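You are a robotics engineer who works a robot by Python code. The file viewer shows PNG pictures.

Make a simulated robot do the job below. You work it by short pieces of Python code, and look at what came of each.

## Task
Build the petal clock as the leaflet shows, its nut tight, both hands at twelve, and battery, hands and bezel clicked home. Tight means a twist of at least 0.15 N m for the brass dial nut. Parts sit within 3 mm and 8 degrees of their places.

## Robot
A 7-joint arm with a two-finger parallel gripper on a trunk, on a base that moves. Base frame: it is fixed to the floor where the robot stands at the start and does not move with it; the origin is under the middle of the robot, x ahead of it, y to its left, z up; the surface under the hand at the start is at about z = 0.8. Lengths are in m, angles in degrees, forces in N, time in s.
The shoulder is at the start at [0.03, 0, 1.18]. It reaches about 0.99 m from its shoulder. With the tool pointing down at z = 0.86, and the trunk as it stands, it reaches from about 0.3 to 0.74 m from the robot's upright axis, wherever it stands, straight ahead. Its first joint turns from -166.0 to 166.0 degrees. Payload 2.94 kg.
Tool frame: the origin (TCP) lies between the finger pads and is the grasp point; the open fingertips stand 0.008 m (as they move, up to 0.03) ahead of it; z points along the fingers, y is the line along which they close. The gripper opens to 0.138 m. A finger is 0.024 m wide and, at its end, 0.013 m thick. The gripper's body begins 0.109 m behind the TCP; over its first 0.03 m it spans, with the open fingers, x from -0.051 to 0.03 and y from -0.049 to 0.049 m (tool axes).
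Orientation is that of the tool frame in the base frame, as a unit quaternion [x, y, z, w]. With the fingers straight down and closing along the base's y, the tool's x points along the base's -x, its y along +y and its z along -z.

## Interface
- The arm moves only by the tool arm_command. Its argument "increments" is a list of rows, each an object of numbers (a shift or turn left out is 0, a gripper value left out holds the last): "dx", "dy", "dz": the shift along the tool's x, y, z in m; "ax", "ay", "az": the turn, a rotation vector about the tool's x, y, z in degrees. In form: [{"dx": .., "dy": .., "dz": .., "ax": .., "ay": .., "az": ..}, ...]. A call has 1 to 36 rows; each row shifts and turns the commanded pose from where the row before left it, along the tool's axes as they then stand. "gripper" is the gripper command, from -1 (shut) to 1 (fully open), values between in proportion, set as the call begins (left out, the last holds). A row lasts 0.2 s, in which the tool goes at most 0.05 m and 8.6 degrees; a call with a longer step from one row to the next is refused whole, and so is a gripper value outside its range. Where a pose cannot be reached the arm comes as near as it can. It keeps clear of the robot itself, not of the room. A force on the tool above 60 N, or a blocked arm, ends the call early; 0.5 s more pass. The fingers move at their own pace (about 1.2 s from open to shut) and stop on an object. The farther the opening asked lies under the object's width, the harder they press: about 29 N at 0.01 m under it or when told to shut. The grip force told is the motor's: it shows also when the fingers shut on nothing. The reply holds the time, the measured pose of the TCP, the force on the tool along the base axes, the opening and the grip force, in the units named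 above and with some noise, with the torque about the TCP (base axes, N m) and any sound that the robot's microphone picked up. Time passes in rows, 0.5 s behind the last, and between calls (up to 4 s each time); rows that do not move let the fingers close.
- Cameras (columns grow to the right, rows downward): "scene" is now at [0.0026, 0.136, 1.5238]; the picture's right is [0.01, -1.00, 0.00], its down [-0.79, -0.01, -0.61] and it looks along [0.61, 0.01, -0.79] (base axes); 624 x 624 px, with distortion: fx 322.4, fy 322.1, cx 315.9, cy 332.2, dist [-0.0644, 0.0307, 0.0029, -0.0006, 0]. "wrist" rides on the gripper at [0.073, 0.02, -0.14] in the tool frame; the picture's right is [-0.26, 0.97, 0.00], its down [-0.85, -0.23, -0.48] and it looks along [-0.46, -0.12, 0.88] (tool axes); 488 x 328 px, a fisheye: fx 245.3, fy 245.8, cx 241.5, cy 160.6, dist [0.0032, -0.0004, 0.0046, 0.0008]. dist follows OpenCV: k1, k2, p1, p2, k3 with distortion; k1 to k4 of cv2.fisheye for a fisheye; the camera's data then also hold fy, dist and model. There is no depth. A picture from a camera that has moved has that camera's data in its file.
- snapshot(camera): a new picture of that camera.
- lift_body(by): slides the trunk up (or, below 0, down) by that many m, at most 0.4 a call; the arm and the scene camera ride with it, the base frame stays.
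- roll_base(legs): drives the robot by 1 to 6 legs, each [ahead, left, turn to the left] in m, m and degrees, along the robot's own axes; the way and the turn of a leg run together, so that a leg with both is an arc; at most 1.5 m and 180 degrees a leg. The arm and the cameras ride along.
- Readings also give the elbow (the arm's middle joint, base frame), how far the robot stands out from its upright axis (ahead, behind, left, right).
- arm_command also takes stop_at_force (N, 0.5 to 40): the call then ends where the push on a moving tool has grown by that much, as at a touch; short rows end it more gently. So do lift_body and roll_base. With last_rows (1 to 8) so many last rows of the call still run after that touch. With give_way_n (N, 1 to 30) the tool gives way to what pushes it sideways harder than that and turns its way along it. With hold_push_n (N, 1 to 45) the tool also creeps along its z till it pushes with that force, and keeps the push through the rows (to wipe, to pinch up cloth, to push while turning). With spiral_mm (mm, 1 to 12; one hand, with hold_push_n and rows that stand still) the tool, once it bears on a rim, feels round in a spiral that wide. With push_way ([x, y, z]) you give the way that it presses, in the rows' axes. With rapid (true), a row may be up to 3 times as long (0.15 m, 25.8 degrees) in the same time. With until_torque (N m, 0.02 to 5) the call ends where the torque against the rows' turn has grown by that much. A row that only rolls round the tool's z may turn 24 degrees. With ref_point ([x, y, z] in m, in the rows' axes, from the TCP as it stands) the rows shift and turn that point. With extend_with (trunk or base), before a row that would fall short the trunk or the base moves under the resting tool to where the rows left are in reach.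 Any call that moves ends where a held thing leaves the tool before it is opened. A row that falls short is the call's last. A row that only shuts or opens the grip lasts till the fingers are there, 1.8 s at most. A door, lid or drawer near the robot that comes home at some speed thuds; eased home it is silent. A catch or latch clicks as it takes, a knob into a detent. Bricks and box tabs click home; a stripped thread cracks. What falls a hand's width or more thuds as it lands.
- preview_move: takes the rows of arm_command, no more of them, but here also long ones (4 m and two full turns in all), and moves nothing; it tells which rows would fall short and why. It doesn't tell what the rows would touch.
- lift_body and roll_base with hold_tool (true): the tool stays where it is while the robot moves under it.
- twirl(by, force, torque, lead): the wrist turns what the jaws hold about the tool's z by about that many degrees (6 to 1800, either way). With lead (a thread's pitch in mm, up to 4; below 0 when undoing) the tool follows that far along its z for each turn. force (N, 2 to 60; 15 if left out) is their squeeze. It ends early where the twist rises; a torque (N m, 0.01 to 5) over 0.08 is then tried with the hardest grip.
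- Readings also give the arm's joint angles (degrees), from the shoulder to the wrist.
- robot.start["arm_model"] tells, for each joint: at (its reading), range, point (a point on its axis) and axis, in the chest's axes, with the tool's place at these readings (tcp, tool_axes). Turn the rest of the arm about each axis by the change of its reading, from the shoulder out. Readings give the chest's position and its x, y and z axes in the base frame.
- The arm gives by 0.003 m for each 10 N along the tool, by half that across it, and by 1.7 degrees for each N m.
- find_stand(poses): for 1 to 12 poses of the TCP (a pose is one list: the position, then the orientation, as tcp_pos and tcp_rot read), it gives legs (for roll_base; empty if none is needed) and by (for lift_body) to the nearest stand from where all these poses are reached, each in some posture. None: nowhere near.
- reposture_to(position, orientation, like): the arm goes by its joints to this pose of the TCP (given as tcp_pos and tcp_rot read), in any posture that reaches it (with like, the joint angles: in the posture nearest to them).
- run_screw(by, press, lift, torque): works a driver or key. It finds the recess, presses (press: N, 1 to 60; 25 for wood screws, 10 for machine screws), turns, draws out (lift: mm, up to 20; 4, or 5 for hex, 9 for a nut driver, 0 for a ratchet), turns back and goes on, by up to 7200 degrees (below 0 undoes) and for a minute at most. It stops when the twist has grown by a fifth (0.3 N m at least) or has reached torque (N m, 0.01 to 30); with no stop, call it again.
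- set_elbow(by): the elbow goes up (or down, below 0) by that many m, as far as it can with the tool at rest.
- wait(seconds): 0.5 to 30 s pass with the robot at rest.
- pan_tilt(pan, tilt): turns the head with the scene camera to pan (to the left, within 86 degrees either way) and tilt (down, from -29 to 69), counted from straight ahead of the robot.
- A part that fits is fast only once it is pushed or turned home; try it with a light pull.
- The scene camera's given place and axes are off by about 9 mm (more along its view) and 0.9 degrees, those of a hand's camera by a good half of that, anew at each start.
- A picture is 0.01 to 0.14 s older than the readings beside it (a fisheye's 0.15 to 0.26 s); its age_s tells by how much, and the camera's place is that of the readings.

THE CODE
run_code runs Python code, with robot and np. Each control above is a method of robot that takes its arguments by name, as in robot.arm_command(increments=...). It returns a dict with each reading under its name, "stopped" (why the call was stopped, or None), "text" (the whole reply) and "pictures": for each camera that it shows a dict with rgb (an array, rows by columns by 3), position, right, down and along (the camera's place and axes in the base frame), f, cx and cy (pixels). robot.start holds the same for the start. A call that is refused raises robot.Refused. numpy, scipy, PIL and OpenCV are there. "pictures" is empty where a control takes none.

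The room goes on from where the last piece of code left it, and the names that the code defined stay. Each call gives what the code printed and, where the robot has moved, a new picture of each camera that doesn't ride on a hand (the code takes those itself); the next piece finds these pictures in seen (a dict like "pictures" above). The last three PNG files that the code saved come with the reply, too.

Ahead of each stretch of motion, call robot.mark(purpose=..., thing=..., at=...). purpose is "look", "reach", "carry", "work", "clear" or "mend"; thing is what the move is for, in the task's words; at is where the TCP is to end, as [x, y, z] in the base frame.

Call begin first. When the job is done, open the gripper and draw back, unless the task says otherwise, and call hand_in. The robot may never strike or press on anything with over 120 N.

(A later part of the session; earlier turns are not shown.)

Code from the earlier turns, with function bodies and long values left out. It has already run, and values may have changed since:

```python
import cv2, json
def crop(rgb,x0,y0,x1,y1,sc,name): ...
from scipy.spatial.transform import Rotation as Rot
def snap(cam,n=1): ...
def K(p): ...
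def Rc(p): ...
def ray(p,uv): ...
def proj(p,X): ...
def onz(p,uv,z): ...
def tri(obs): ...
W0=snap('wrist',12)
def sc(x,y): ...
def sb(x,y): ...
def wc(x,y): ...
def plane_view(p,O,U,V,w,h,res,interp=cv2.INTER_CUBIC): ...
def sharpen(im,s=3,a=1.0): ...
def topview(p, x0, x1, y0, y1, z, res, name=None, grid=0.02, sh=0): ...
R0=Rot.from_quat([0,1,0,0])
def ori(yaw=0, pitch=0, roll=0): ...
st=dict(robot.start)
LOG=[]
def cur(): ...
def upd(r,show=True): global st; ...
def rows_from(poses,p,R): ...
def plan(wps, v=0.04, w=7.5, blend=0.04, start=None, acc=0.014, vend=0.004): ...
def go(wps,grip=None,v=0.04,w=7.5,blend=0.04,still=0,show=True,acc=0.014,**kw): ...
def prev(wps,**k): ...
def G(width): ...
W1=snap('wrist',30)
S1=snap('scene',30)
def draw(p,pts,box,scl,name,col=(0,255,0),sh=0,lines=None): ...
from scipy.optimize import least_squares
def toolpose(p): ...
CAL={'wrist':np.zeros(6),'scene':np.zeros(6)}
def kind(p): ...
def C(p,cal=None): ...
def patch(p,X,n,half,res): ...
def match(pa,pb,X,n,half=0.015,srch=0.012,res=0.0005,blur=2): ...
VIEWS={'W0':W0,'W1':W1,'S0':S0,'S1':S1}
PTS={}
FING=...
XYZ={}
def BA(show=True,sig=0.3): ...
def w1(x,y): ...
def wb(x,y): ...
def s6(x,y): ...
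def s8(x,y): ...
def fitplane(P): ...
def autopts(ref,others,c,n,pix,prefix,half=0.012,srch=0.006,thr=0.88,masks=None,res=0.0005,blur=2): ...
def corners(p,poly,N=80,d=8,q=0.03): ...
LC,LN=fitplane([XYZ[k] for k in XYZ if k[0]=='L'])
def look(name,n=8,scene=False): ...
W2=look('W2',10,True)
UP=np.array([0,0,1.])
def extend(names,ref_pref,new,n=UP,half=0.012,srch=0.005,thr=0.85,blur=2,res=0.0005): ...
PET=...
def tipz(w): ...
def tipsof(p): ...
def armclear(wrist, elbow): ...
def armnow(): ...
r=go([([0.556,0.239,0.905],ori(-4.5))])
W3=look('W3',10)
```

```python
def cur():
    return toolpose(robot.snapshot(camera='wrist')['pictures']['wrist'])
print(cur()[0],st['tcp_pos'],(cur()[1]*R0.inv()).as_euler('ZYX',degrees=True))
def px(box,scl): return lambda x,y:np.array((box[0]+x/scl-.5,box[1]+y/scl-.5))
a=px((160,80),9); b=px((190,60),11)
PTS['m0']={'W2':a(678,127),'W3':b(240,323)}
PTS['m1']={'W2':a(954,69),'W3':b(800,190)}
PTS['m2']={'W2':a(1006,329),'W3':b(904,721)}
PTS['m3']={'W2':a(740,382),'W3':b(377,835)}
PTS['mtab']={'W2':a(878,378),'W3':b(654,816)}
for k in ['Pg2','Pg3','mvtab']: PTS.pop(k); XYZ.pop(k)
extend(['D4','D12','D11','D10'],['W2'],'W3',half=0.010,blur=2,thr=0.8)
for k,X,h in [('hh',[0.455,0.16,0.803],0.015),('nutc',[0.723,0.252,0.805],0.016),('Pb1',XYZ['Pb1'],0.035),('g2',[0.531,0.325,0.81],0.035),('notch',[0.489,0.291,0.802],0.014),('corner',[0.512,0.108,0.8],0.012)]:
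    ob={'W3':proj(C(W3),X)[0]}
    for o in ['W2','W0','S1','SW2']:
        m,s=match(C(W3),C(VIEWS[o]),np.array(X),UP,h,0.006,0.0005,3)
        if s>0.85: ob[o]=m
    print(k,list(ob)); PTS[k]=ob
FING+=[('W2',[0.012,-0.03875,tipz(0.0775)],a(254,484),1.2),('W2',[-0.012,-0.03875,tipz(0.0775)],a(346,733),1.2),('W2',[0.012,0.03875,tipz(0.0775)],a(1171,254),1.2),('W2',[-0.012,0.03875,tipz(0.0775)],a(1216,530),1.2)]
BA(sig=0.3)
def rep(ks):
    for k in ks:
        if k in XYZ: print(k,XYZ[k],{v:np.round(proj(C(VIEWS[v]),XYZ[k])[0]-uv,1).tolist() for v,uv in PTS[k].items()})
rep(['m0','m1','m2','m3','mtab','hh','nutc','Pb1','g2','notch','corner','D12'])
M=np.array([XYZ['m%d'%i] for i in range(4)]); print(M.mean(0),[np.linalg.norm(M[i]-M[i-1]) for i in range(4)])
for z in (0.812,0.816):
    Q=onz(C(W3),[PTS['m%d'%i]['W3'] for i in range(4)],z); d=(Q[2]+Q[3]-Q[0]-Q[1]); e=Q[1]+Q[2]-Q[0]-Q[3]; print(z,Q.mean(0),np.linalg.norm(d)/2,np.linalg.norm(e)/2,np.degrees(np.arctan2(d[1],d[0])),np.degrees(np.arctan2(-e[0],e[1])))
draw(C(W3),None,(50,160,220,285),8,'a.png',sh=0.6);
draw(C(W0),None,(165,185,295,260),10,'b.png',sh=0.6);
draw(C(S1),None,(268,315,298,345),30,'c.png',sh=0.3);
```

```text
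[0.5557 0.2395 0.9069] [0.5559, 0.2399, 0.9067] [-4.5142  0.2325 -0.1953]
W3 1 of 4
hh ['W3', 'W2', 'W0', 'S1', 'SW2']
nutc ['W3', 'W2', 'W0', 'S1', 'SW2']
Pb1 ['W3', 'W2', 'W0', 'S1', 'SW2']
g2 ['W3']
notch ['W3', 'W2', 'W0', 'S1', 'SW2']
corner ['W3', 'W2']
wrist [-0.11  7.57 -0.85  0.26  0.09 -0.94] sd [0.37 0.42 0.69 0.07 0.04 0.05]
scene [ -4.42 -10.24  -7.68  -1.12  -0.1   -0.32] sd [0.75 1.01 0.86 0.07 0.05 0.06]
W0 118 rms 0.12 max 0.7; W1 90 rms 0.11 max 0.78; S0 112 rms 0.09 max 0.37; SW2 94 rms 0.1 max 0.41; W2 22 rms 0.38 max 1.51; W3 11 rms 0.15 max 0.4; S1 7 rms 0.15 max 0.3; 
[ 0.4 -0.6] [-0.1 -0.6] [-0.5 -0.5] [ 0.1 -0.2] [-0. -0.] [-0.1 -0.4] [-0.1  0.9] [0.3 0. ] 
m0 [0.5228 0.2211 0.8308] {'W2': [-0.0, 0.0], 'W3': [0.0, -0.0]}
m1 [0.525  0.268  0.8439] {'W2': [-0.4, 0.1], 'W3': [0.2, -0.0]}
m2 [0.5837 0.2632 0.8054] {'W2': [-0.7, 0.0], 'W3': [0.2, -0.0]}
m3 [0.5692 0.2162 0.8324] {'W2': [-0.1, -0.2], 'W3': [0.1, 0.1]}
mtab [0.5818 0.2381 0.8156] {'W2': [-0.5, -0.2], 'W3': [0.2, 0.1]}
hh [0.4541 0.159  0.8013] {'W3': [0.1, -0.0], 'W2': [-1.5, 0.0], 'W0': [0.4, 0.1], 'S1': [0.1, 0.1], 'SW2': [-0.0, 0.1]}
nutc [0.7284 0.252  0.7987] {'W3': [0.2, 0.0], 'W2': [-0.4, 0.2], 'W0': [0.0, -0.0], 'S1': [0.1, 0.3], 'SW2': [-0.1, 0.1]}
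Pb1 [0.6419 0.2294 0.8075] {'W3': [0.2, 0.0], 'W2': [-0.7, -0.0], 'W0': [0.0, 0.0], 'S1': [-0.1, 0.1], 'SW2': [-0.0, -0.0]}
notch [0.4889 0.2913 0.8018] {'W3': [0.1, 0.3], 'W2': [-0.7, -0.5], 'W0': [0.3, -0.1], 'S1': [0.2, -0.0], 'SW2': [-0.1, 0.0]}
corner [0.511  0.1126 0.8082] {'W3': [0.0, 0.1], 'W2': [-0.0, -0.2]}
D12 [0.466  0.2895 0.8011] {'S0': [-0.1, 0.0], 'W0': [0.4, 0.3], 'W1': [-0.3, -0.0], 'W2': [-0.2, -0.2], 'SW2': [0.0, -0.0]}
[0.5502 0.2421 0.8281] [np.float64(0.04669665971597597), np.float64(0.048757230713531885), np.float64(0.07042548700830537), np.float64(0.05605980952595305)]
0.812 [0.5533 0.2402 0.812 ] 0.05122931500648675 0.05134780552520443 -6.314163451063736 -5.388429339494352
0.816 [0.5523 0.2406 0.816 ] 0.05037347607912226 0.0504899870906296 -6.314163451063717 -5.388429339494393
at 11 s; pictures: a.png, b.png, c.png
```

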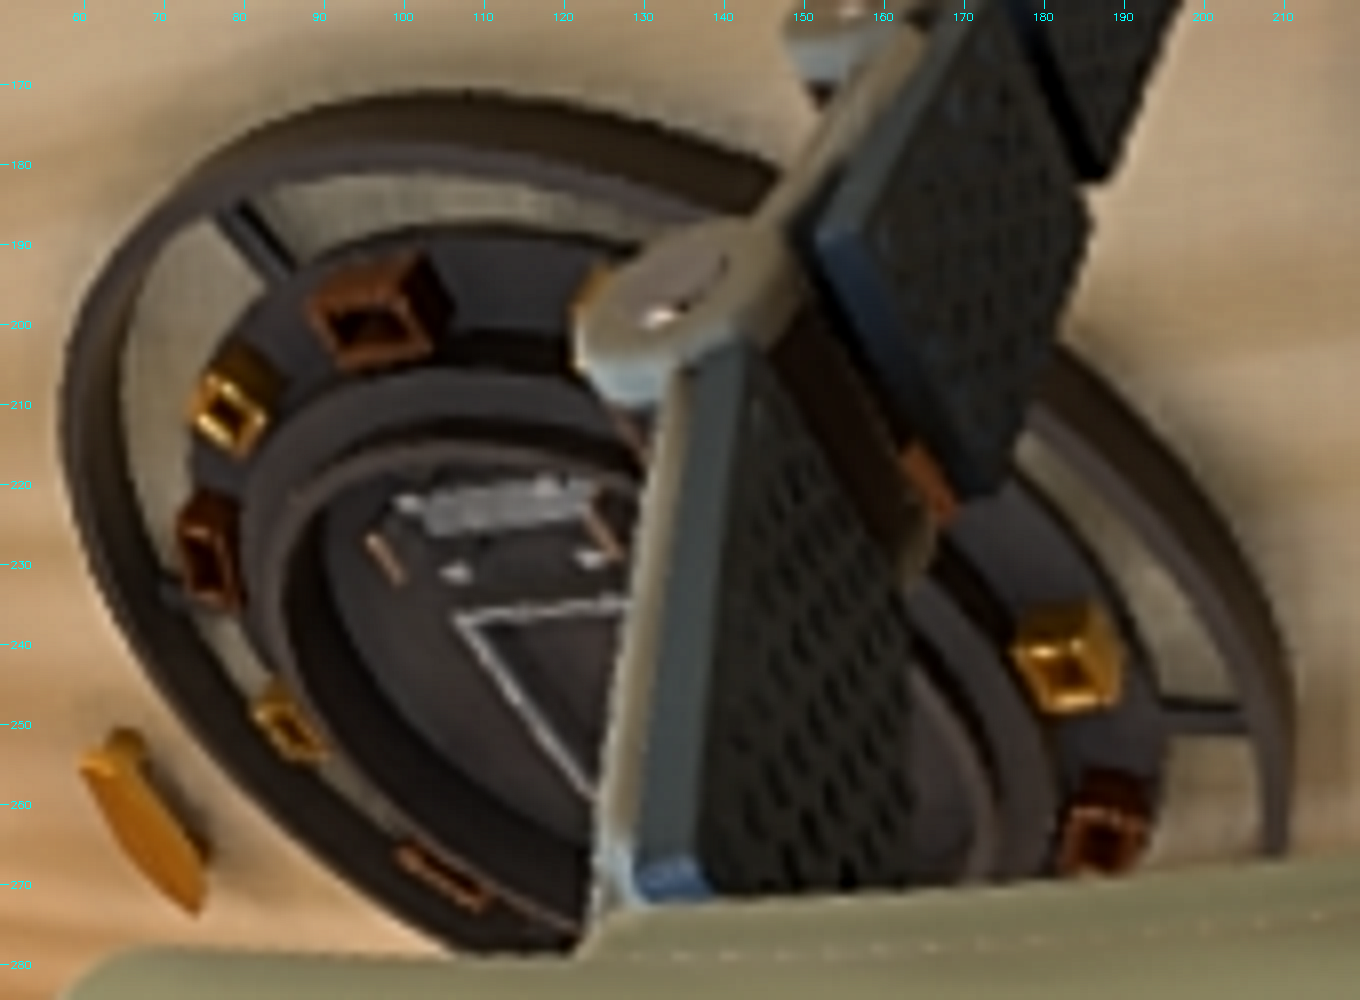

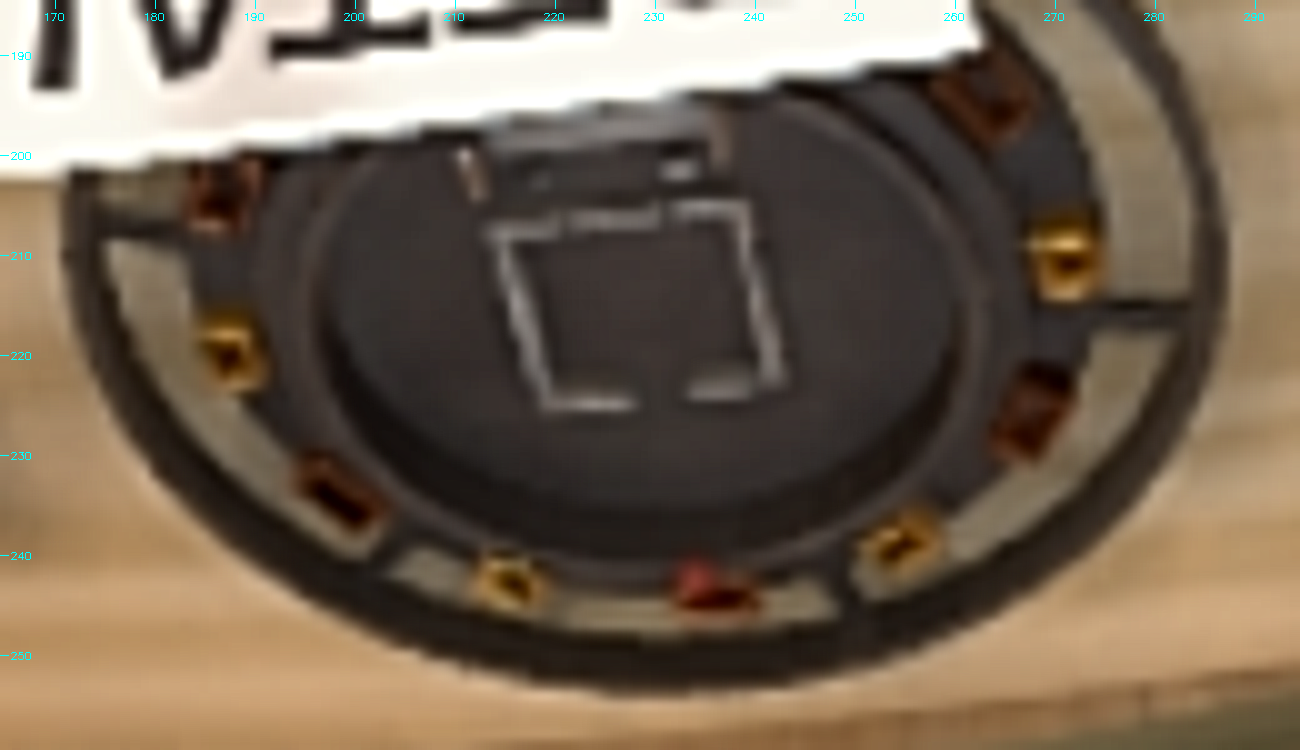

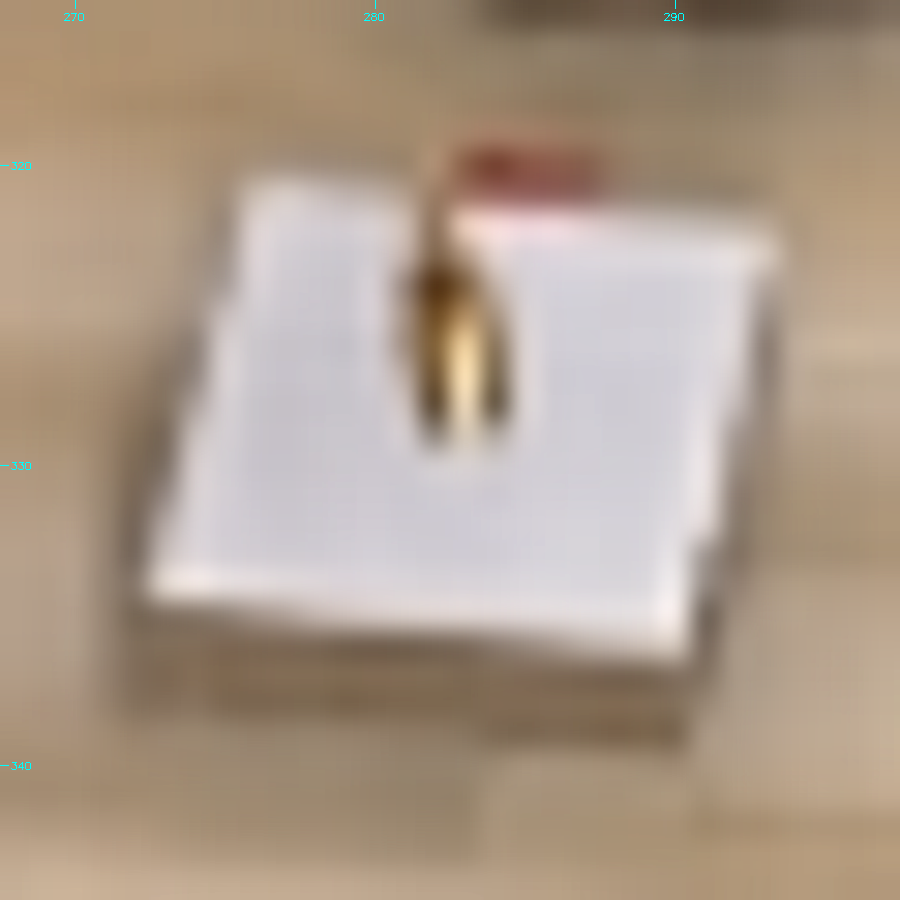

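```python
W3b=snap('wrist',10); print(W3b['position']-W3['position'],W3b['along']-W3['along'])
g=lambda p:p['rgbf'].mean(2).astype(np.float32)
print(cv2.phaseCorrelate(g(W3)[10:100,100:440].copy(),g(W3b)[10:100,100:440].copy()))
r=upd(robot.wait(seconds=0.5)); W3c=snap('wrist',10); print(W3c['position']-W3['position'],W3c['along']-W3['along'])
print(cv2.phaseCorrelate(g(W3)[10:100,100:440].copy(),g(W3c)[10:100,100:440].copy()))
def C(p,cal=None,dv=None):
    d=(cal or CAL)[kind(p)]; q=dict(p); R=Rc(p)
    e=p.get('dv',np.zeros(6)) if dv is None else dv
    q['position']=p['position']+R@d[:3]+e[:3]; R2=Rot.from_rotvec(e[3:]).as_matrix()@R@Rot.from_rotvec(d[3:]).as_matrix()
    q['right'],q['down'],q['along']=R2.T; return q
def BA(show=True,sig=0.3,sp=0.0005,sr=0.1):
    names=[k for k in PTS if len(PTS[k])>=2]
    X0=np.array([tri([(C(VIEWS[v]),np.array(uv)) for v,uv in PTS[k].items()])[0] for k in names])
    byv={}
    for i,k in enumerate(names):
        for v,uv in PTS[k].items(): byv.setdefault(v,[]).append((i,uv))
    byv={v:(np.array([a for a,b in L]),np.array([b for a,b in L])) for v,L in byv.items()}
    vs=list(byv); nv=len(vs)
    pri=np.r_[[0.0035]*3,[np.radians(0.4)]*3,[0.005,0.005,0.008],[np.radians(0.6)]*3,np.tile([sp]*3+[np.radians(sr)]*3,nv)]; n0=len(pri)
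    def f(x):
        cal={'wrist':x[:6],'scene':x[6:12]}; X=x[n0:].reshape(-1,3); out=[]
        for j,v in enumerate(vs):
            ii,uv=byv[v]; out.append(((proj(C(VIEWS[v],cal,x[12+6*j:18+6*j]),X[ii])-uv)/sig).ravel())
        for v,tp,uv,s in FING:
            p,R=toolpose(VIEWS[v]); out.append((proj(C(VIEWS[v],cal,np.zeros(6)),p+R.apply(tp))[0]-uv)/s)
        out.append(x[:n0]/pri); return np.concatenate(out)
    x0=np.r_[CAL['wrist'],CAL['scene'],np.concatenate([VIEWS[v].get('dv',np.zeros(6)) for v in vs]),X0.ravel()]
    r=least_squares(f,x0,loss='soft_l1',x_scale=np.r_[pri,np.full(X0.size,0.005)],max_nfev=25)
    CAL['wrist']=r.x[:6]; CAL['scene']=r.x[6:12]
    for j,v in enumerate(vs): VIEWS[v]['dv']=r.x[12+6*j:18+6*j]
    for k,X in zip(names,r.x[n0:].reshape(-1,3)): XYZ[k]=X
    sd=np.sqrt(np.diag(np.linalg.pinv(r.jac.T@r.jac))[:12])
    if show:
        sc_=np.array([1000]*3+[57.3]*3)
        print('wrist',np.round(CAL['wrist']*sc_,2),'sd',np.round(sd[:6]*sc_,2)); print('scene',np.round(CAL['scene']*sc_,2),'sd',np.round(sd[6:]*sc_,2))
        for v,(ii,uv) in byv.items():
            e=proj(C(VIEWS[v]),r.x[n0:].reshape(-1,3)[ii])-uv; print(v,len(ii),'rms',np.round(np.sqrt((e**2).mean()),2),'max',np.round(np.abs(e).max(),2),np.round(VIEWS[v]['dv']*sc_,2))
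        for v,tp,uv,s in FING:
            p,R=toolpose(VIEWS[v]); print(np.round(proj(C(VIEWS[v],None,np.zeros(6)),p+R.apply(tp))[0]-uv,1),end=' ')
        print()
c=px((268,315),30)
for k,uv in zip(['m0','m1','m2','m3','mtab'],[c(692,660),c(143,597),c(243,172),c(785,222),c(526,176)]): PTS[k]['S1']=uv
VIEWS['W1']=W1
BA(sig=0.25)
rep(['m0','m1','m2','m3','mtab','hh','nutc','Pb1','notch','D12'])
for z in (0.816,):
    Q=onz(C(W3),[PTS['m%d'%i]['W3'] for i in range(4)],z); d=(Q[2]+Q[3]-Q[0]-Q[1]); e=Q[1]+Q[2]-Q[0]-Q[3]; print(z,Q.mean(0),np.linalg.norm(d)/2,np.linalg.norm(e)/2,np.degrees(np.arctan2(d[1],d[0])),np.degrees(np.arctan2(-e[0],e[1])))
```

```text
[0. 0. 0.] [0. 0. 0.]
((0.0014199418819487164, -0.007694895541895619), 0.9962383356212098)
t 11.7 pos [0.5556 0.2394 0.907 ] yaw,pit,roll [-4.53 -0.22 -0.19] F [0.7, -0.2, 0.0] T [0.01, 0.0, -0.01] open 0.0775 g 0.0 stopped None {}
[-0.0001 -0.0001  0.0001] [0.0001 0.     0.    ]
((0.2577112706446769, 0.09984554480578822), 0.9959599505530463)
wrist [ 0.    6.72 -0.23  0.07  0.04 -0.79] sd [0.55 0.84 0.97 0.25 0.13 0.14]
scene [-5.38 -8.12 -7.   -0.97 -0.03 -0.21] sd [1.62 2.61 1.51 0.23 0.13 0.15]
W0 118 rms 0.09 max 0.83 [-0.25  0.12 -0.12  0.05 -0.01  0.05]
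W1 90 rms 0.08 max 0.58 [ 0.12  0.09 -0.08 -0.01  0.22  0.01]
S0 112 rms 0.07 max 0.44 [ 0.13 -0.03  0.17  0.01  0.01 -0.01]
SW2 94 rms 0.08 max 0.39 [-0.11  0.08 -0.08 -0.01 -0.01  0.01]
W2 22 rms 0.14 max 0.52 [-0.4  -0.27  0.81 -0.07  0.02 -0.02]
W3 11 rms 0.07 max 0.15 [ 0.67 -0.   -0.33  0.01 -0.11 -0.03]
S1 12 rms 0.12 max 0.39 [ 0.01 -0.01 -0.04 -0.    0.02  0.01]
[0.1 0.1] [-0.3 -0. ] [-0.2 -0.5] [ 0.5 -0.1] [-0.2  0.3] [-0.2 -0. ] [0.  0.9] [0.5 0.1] 
m0 [0.5264 0.2182 0.8141] {'W2': [-0.1, 0.1], 'W3': [0.0, -0.0], 'S1': [-0.1, 0.0]}
m1 [0.5308 0.2684 0.8172] {'W2': [0.0, -0.2], 'W3': [-0.0, 0.1], 'S1': [0.1, -0.0]}
m2 [0.5797 0.2629 0.8191] {'W2': [-0.1, -0.1], 'W3': [0.1, -0.0], 'S1': [0.2, -0.1]}
m3 [0.5754 0.213  0.8172] {'W2': [-0.1, 0.4], 'W3': [-0.0, -0.1], 'S1': [-0.4, 0.1]}
mtab [0.5834 0.2376 0.8138] {'W2': [0.0, -0.0], 'W3': [-0.1, 0.0], 'S1': [-0.1, 0.1]}
hh [0.4552 0.1592 0.7997] {'W3': [0.1, -0.1], 'W2': [-0.5, 0.2], 'W0': [0.2, 0.1], 'S1': [0.1, 0.0], 'SW2': [0.0, 0.1]}
nutc [0.7279 0.2512 0.8007] {'W3': [-0.0, 0.0], 'W2': [0.0, 0.0], 'W0': [-0.0, -0.1], 'S1': [0.1, 0.1], 'SW2': [-0.1, -0.0]}
Pb1 [0.6426 0.2291 0.8079] {'W3': [0.1, -0.1], 'W2': [-0.1, 0.0], 'W0': [-0.1, 0.0], 'S1': [-0.1, -0.0], 'SW2': [0.0, -0.1]}
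notch [0.4903 0.2914 0.8005] {'W3': [-0.0, 0.1], 'W2': [0.0, -0.2], 'W0': [0.0, -0.1], 'S1': [0.2, -0.1], 'SW2': [-0.0, 0.0]}
D12 [0.4667 0.2891 0.801 ] {'S0': [0.1, 0.1], 'W0': [0.1, 0.1], 'W1': [-0.1, 0.1], 'W2': [0.1, -0.2], 'SW2': [0.2, -0.0]}
0.816 [0.5534 0.2406 0.816 ] 0.05024307264069439 0.05028715024193423 -6.5164435783813 -5.570841219013129
at 12 s; pictures: scene
```

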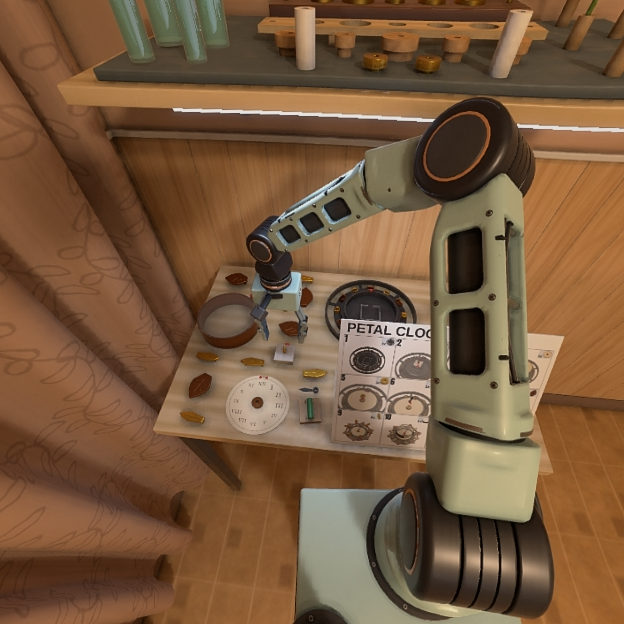

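```python
def T(**o):
    X,e=tri([(C(VIEWS[v]),np.array(uv,float)) for v,uv in o.items()]); print(X,[x.tolist() for x in e]); return X
a=px((50,160),8); b=px((165,185),10)
print('pocket near-right'); T(W3=a(458,620),W0=b(488,231))
print('copper right'); T(W3=a(387,559),W0=b(473,176))
print('copper left'); T(W3=a(604,535),W0=b(720,137))
print('post right'); T(W3=a(456,572),W0=b(541,181))
print('post left'); T(W3=a(589,558),W0=b(679,170))
print('sock 9'); s9=T(W3=a(1062,668),W0=b(1066,262))
print('sock 3'); s3=T(W3=a(287,728),W0=b(232,358))
print('sock 10'); s10=T(W3=a(1103,838),W0=b(1031,420))
print('sock 4'); s4=T(W3=a(208,562),W0=b(220,198))
print((s9+s3)/2,np.linalg.norm(s9-s3)/2,np.degrees(np.arctan2(-(s9-s3)[0],(s9-s3)[1])),(s10+s4)/2)
def zat(p,uv,xy):
    d=ray(p,uv)[0]; t=((np.array(xy)-p['position'][:2])@d[:2])/(d[:2]@d[:2]); return p['position']+t*d
print('shaft',zat(C(S1),c(437,285),[0.5534,0.2406]),zat(C(S1),c(428,165),[0.5534,0.2406]))
draw(C(W0),None,(315,118,345,152),28,'a.png',sh=0.3,lines=[[[0.5534,0.2406,z] for z in (0.816,0.846)]]);
draw(C(VIEWS['SW2']),None,(270,338,300,368),30,'b.png',sh=0.3,lines=[[[0.5534,0.2406,z] for z in (0.816,0.846)]]);
```

```text
pocket near-right
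[ 0.6713 -0.0269  0.8129] [[-0.1, -0.4], [0.1, 0.3]]
copper right
[ 0.648  -0.0219  0.822 ] [[-0.0, 0.1], [0.0, -0.0]]
copper left
[0.6521 0.0323 0.8216] [[-0.2, -0.7], [0.1, 0.4]]
post right
[ 0.6544 -0.0084  0.8208] [[-0.1, -0.3], [0.1, 0.2]]
post left
[0.6604 0.0206 0.8176] [[-0.0, -0.0], [0.0, 0.0]]
sock 9
[0.7085 0.0968 0.816 ] [[-0.0, 0.1], [0.0, -0.0]]
sock 3
[ 0.6891 -0.096   0.8187] [[0.0, 0.1], [-0.0, -0.1]]
sock 10
[0.7562 0.08   0.815 ] [[-0.1, -0.2], [0.1, 0.2]]
sock 4
[ 0.6448 -0.0817  0.8157] [[0.1, 0.5], [-0.0, -0.4]]
[0.6988 0.0004 0.8173] 0.09689732026878796 -5.749109221301018 [ 0.7005 -0.0009  0.8154]
shaft [0.5532 0.2417 0.8355] [0.5533 0.2411 0.8529]
at 12 s; pictures: a.png, b.png
```

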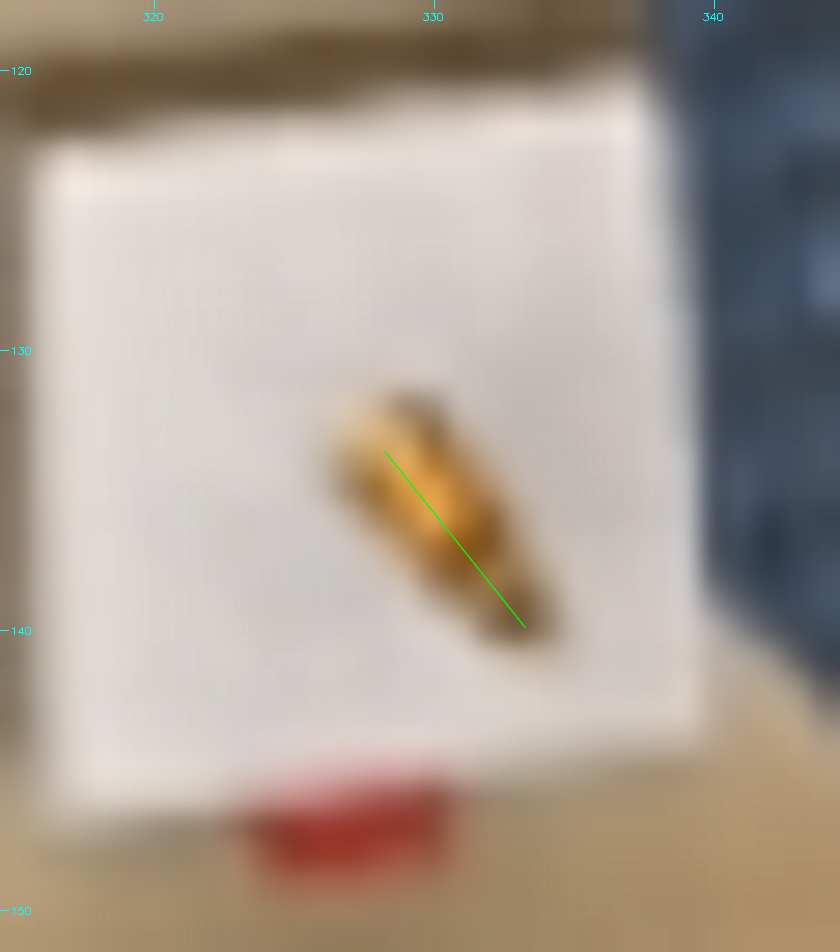

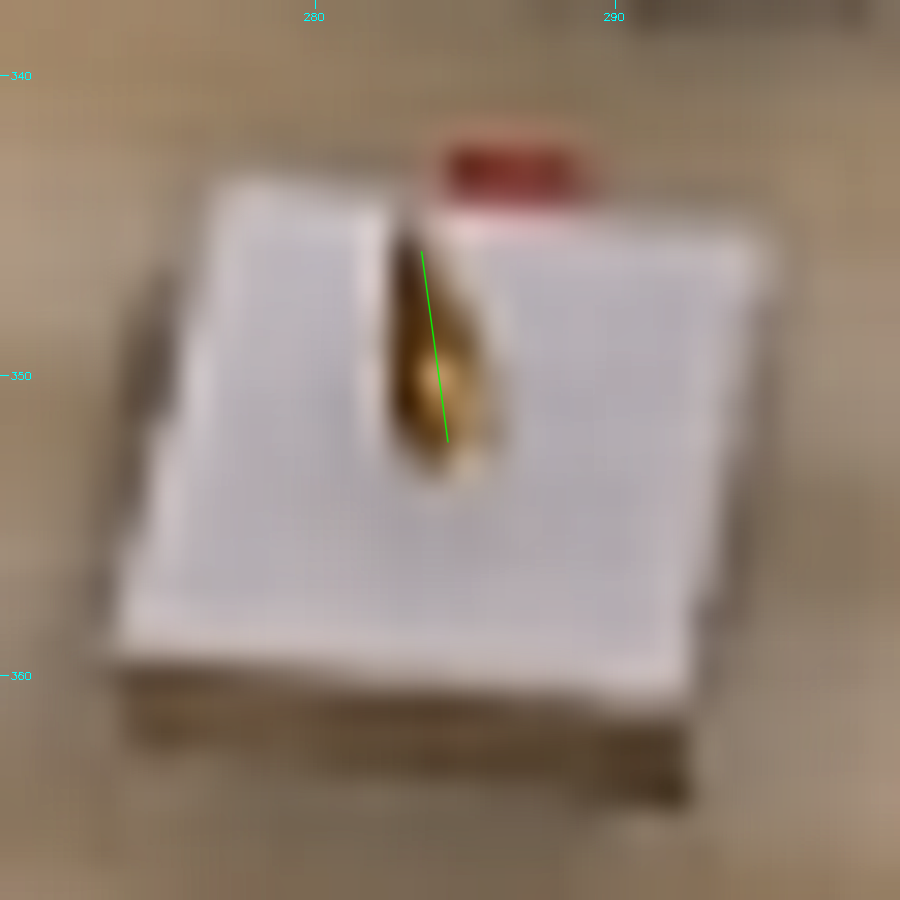

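```python
def grip(w,n=1,show=True): return upd(robot.arm_command(increments=[dict(dx=0)]*n,gripper=G(w)),show)
robot.mark(purpose='reach',thing='clock movement',at=[0.5534,0.2406,0.837])
go([([0.5534,0.2406,0.87],ori(-6)),([0.5534,0.2406,0.837],None)],grip=G(0.064),v=0.025)
print(cur()[0])
r=grip(0.038); print(r['text'])
W4=look('W4',8)
draw(C(W4),tipsof(W4),(150,60,340,210),7,'a.png');
```

```text
t 12.9 pos [0.553  0.2419 0.8368] yaw,pit,roll [-5.77  0.33 -0.13] F [0.2, -0.5, 0.6] T [0.0, -0.02, 0.0] open 0.0635 g 0.2 stopped None {}
[0.553  0.2419 0.8368]
t 13.7 pos [0.5529 0.2419 0.8369] yaw,pit,roll [-5.76  0.34 -0.13] F [-0.3, -0.5, -0.5] T [0.0, -0.04, 0.0] open 0.0375 g 0.1 stopped None {}
t: 13.7
tcp_pos: [0.5541, 0.2422, 0.836]
tcp_rot: [0.051, 0.999, -0.001, 0.003]
ft_force: [-0.3, -0.5, -0.5]
mean force: [0.05, 0.1, -0.06]
torque: [0.0, -0.04, 0.0]
opening: 0.0375
gripper_force: 0.1
joint angles: [2.5, 57.8, 40.9, 101.0, -54.5, 43.2, 73.7]
elbow: [0.4277, 0.0173, 1.3505]
joints allow a turn about the tool's z of: [180.0, -250.0]
trunk travel left (down, up): [-0.4, 0.053]
robot x, y, heading: [0.0799, 0.0131, -0.2]
stands out: [0.525, 0.283, 0.284, 0.283]
chest position: [0.0815, 0.0099, 1.1799]
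chest axes: [[1.0, 0.0, 0.0], [0.0, 1.0, 0.0], [0.0, 0.0, 1.0]]
head pan, tilt: [0.7, 52.3]
at 14 s; pictures: scene, a.png
```

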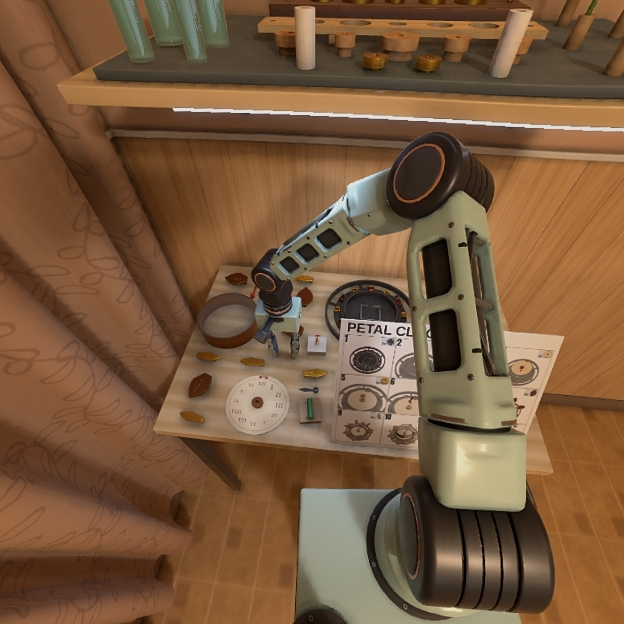

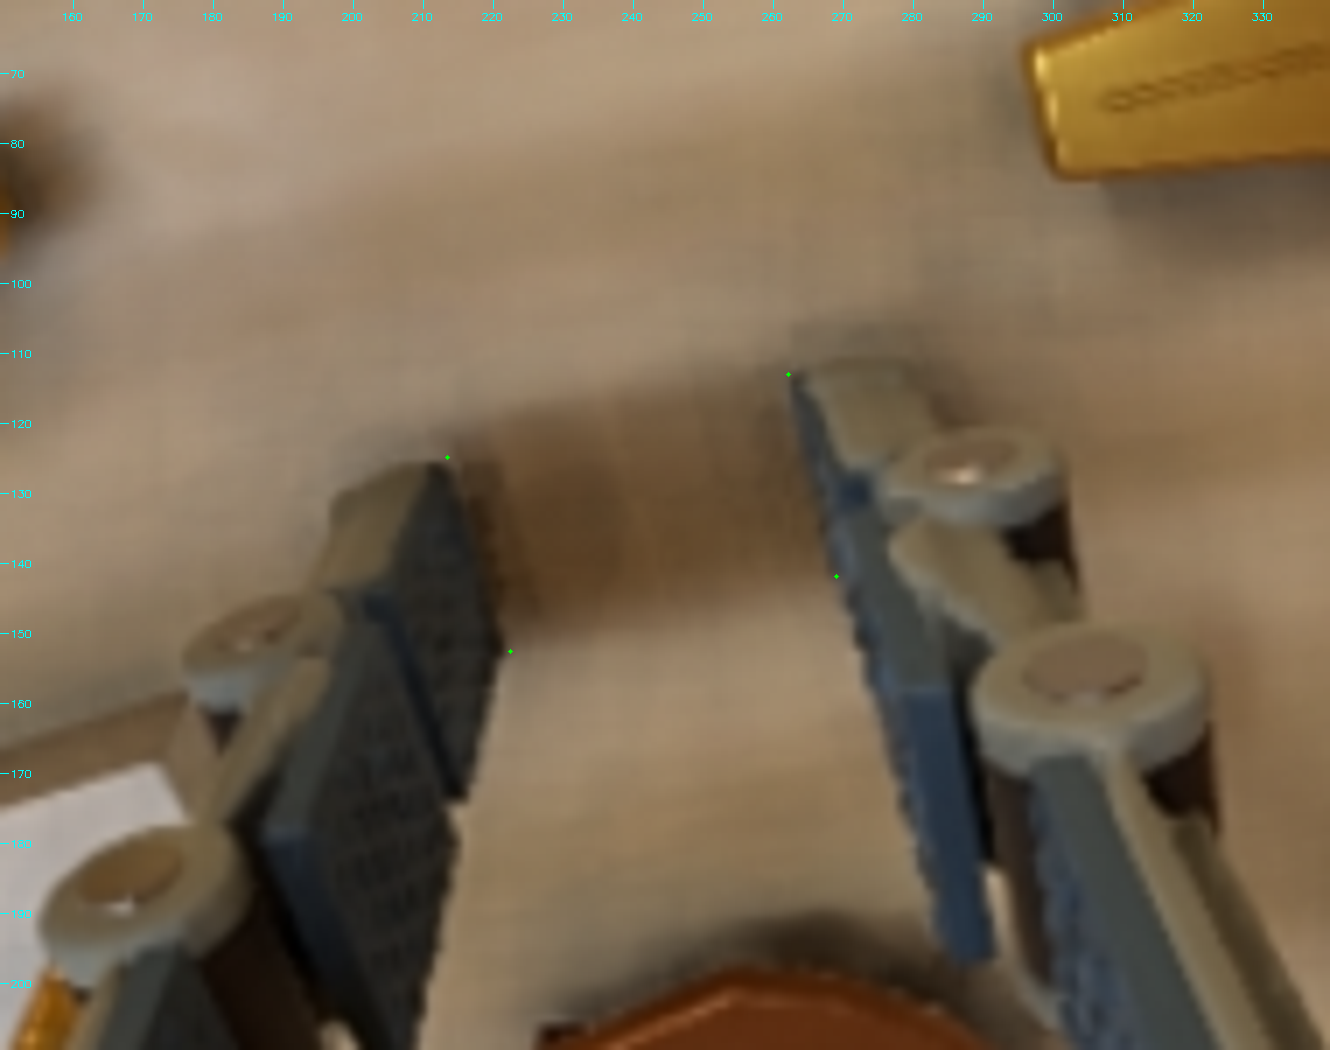

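```python
S4=snap('scene',10); VIEWS['S4']=S4
print(LOG[-2]['text'])
draw(C(W4),None,(0,0,488,328),3,'a.png');
topview(C(S4),0.3,0.92,-0.3,0.56,0.808,0.0006,'b.png',0.05);
draw(C(S4),None,(300,330,335,360),28,'c.png');
```

```text
t: 12.9
tcp_pos: [0.5541, 0.2422, 0.8359]
tcp_rot: [0.051, 0.999, -0.001, 0.003]
ft_force: [0.2, -0.5, 0.6]
torque: [0.0, -0.02, 0.0]
opening: 0.0635
gripper_force: 0.2
joint angles: [2.5, 57.8, 40.9, 100.9, -54.5, 43.2, 73.7]
elbow: [0.4277, 0.0173, 1.3505]
joints allow a turn about the tool's z of: [180.0, -250.0]
trunk travel left (down, up): [-0.4, 0.053]
robot x, y, heading: [0.0799, 0.0131, -0.2]
stands out: [0.526, 0.283, 0.286, 0.283]
chest position: [0.0815, 0.0099, 1.1799]
chest axes: [[1.0, 0.0, 0.0], [0.0, 1.0, 0.0001], [0.0, -0.0001, 1.0]]
head pan, tilt: [0.7, 52.3]
at 14 s; pictures: a.png, b.png, c.png
```

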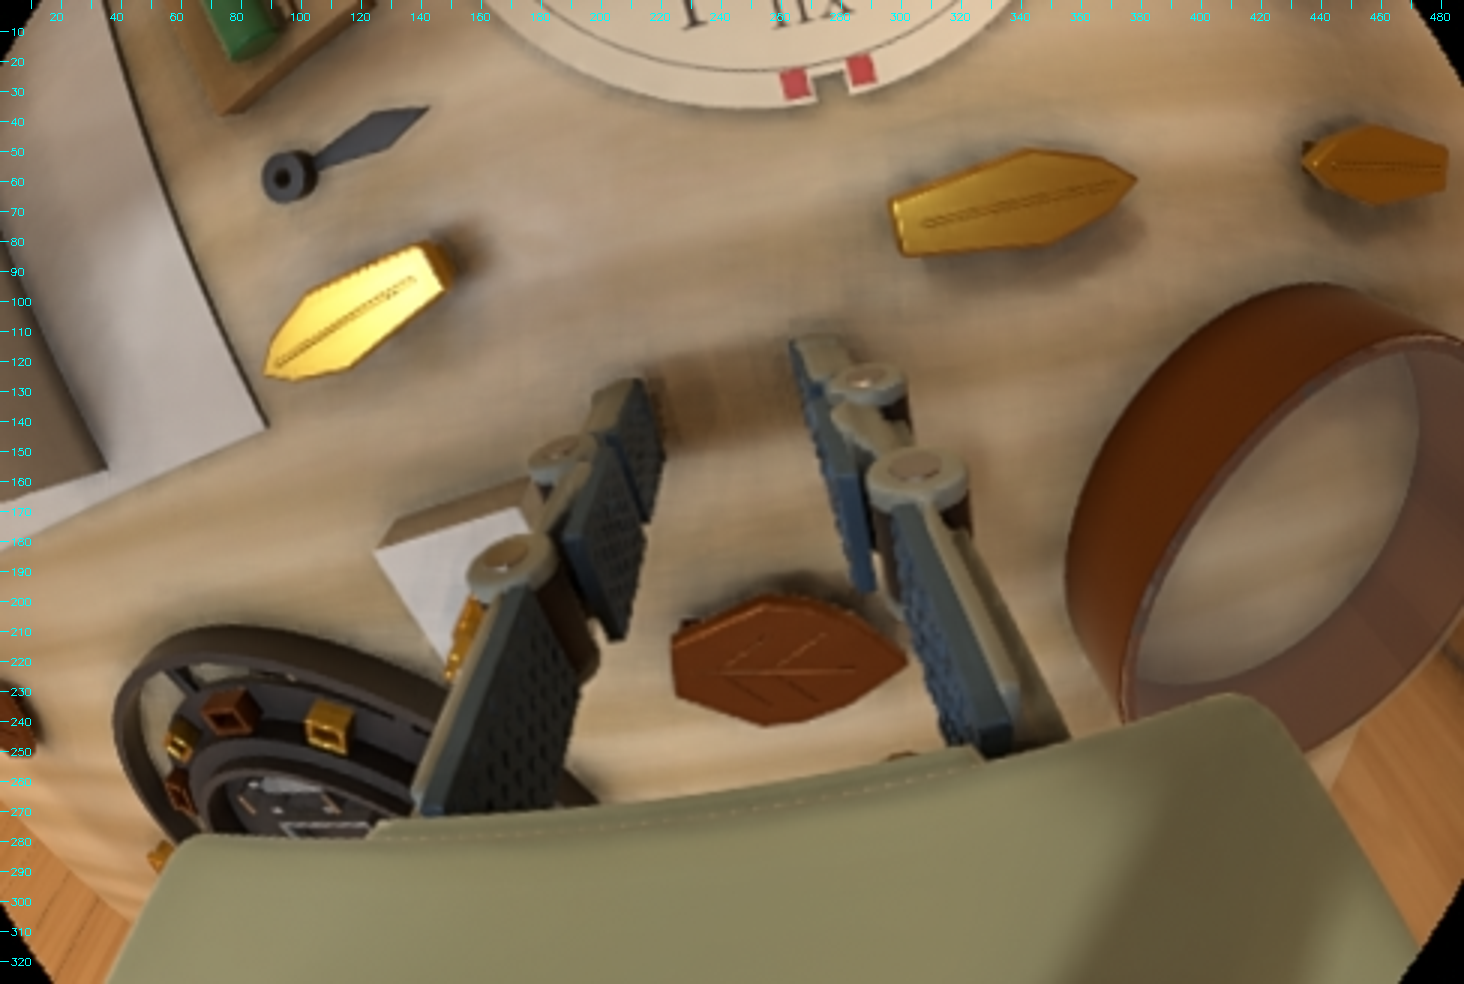

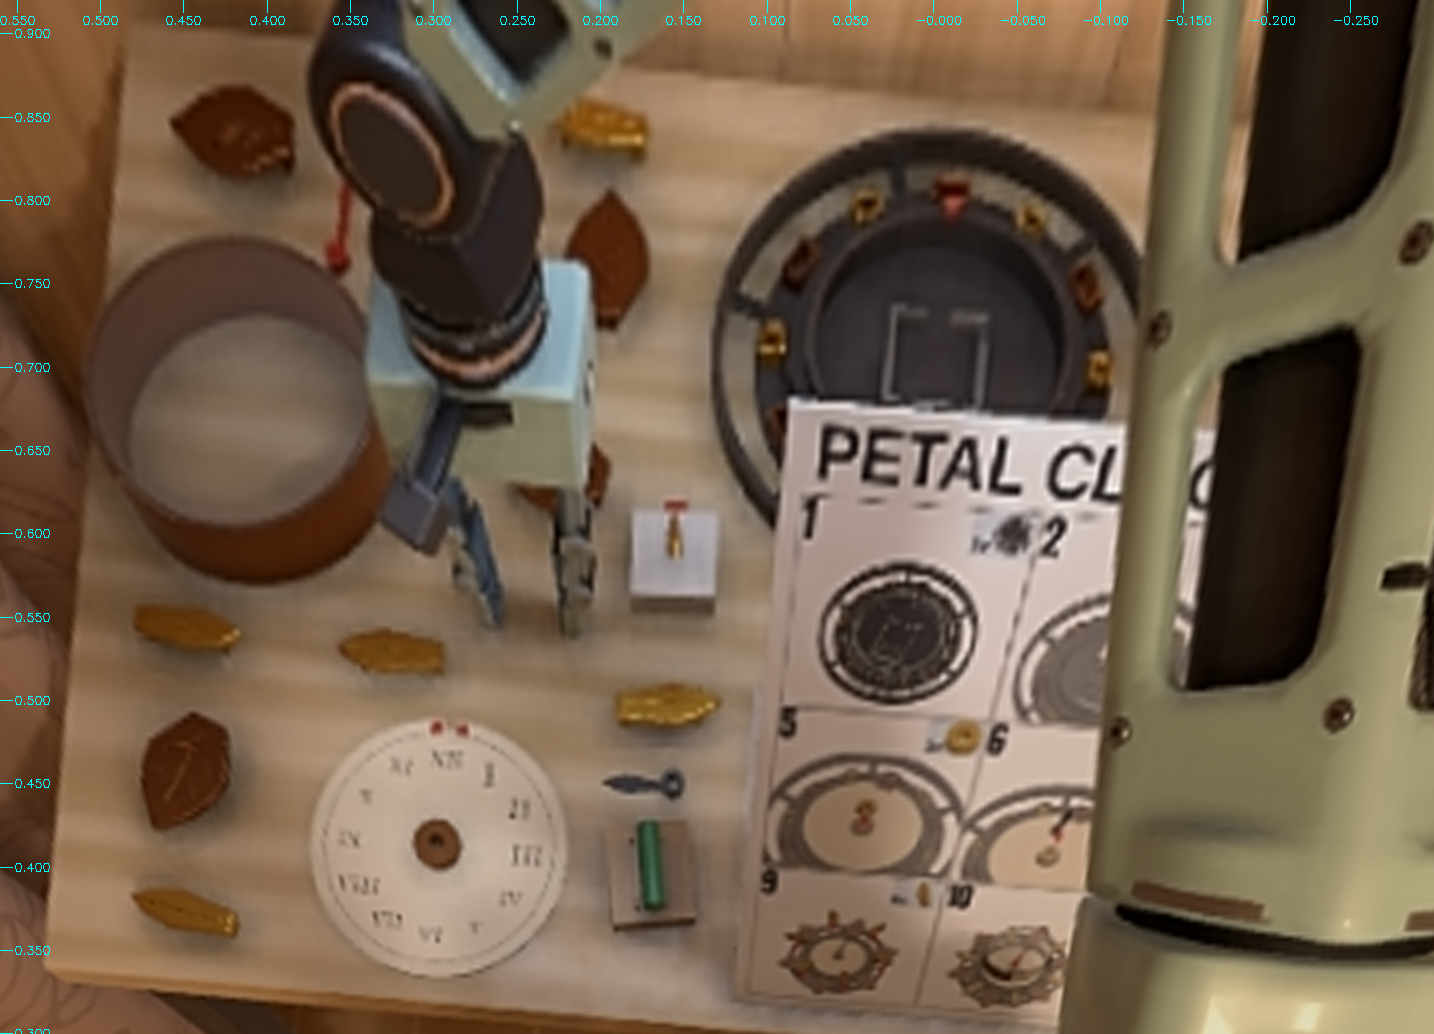

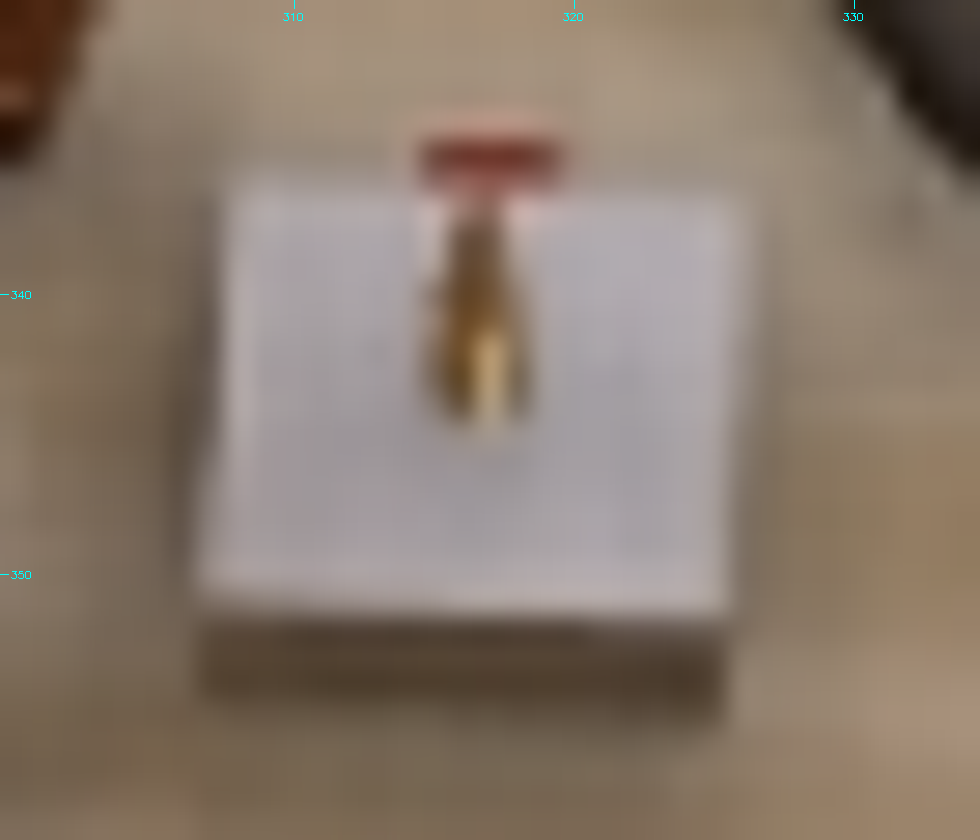

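```python
c=px((300,330),28)
Q=onz(C(S4),[c(731,615),c(197,595),c(228,180),c(745,200)],0.8165); print(Q,Q.mean(0))
robot.mark(purpose='mend',thing='clock movement',at=[0.578,0.156,0.837])
go([([0.553,0.242,0.895],None),([0.578,0.157,0.895],ori(-2))],grip=G(0.066),blend=0.025,still=2); armnow()
W5=look('W5',8)
draw(C(W5),tipsof(W5),(0,0,488,328),3,'a.png');
draw(C(W5),None,(190,60,310,160),11,'b.png');
```

```text
[[0.5575 0.1311 0.8165]
 [0.5589 0.1819 0.8165]
 [0.6079 0.1804 0.8165]
 [0.6063 0.1296 0.8165]] [0.5826 0.1557 0.8165]
t 15.6 pos [0.5785 0.1565 0.8948] yaw,pit,roll [-2.25 -0.08  0.34] F [-0.2, -0.1, 0.1] T [0.02, 0.02, -0.02] open 0.0657 g 0.1 stopped None {}
elbow [ 0.4005 -0.0509  1.3878] swivel 34.0 clear shelf,leaflet (np.float64(0.075), np.float64(0.152)) q [17.1, 51.3, 46.0, 104.4, -49.8, 46.8, 57.0]
at 16 s; pictures: scene, a.png, b.png
```

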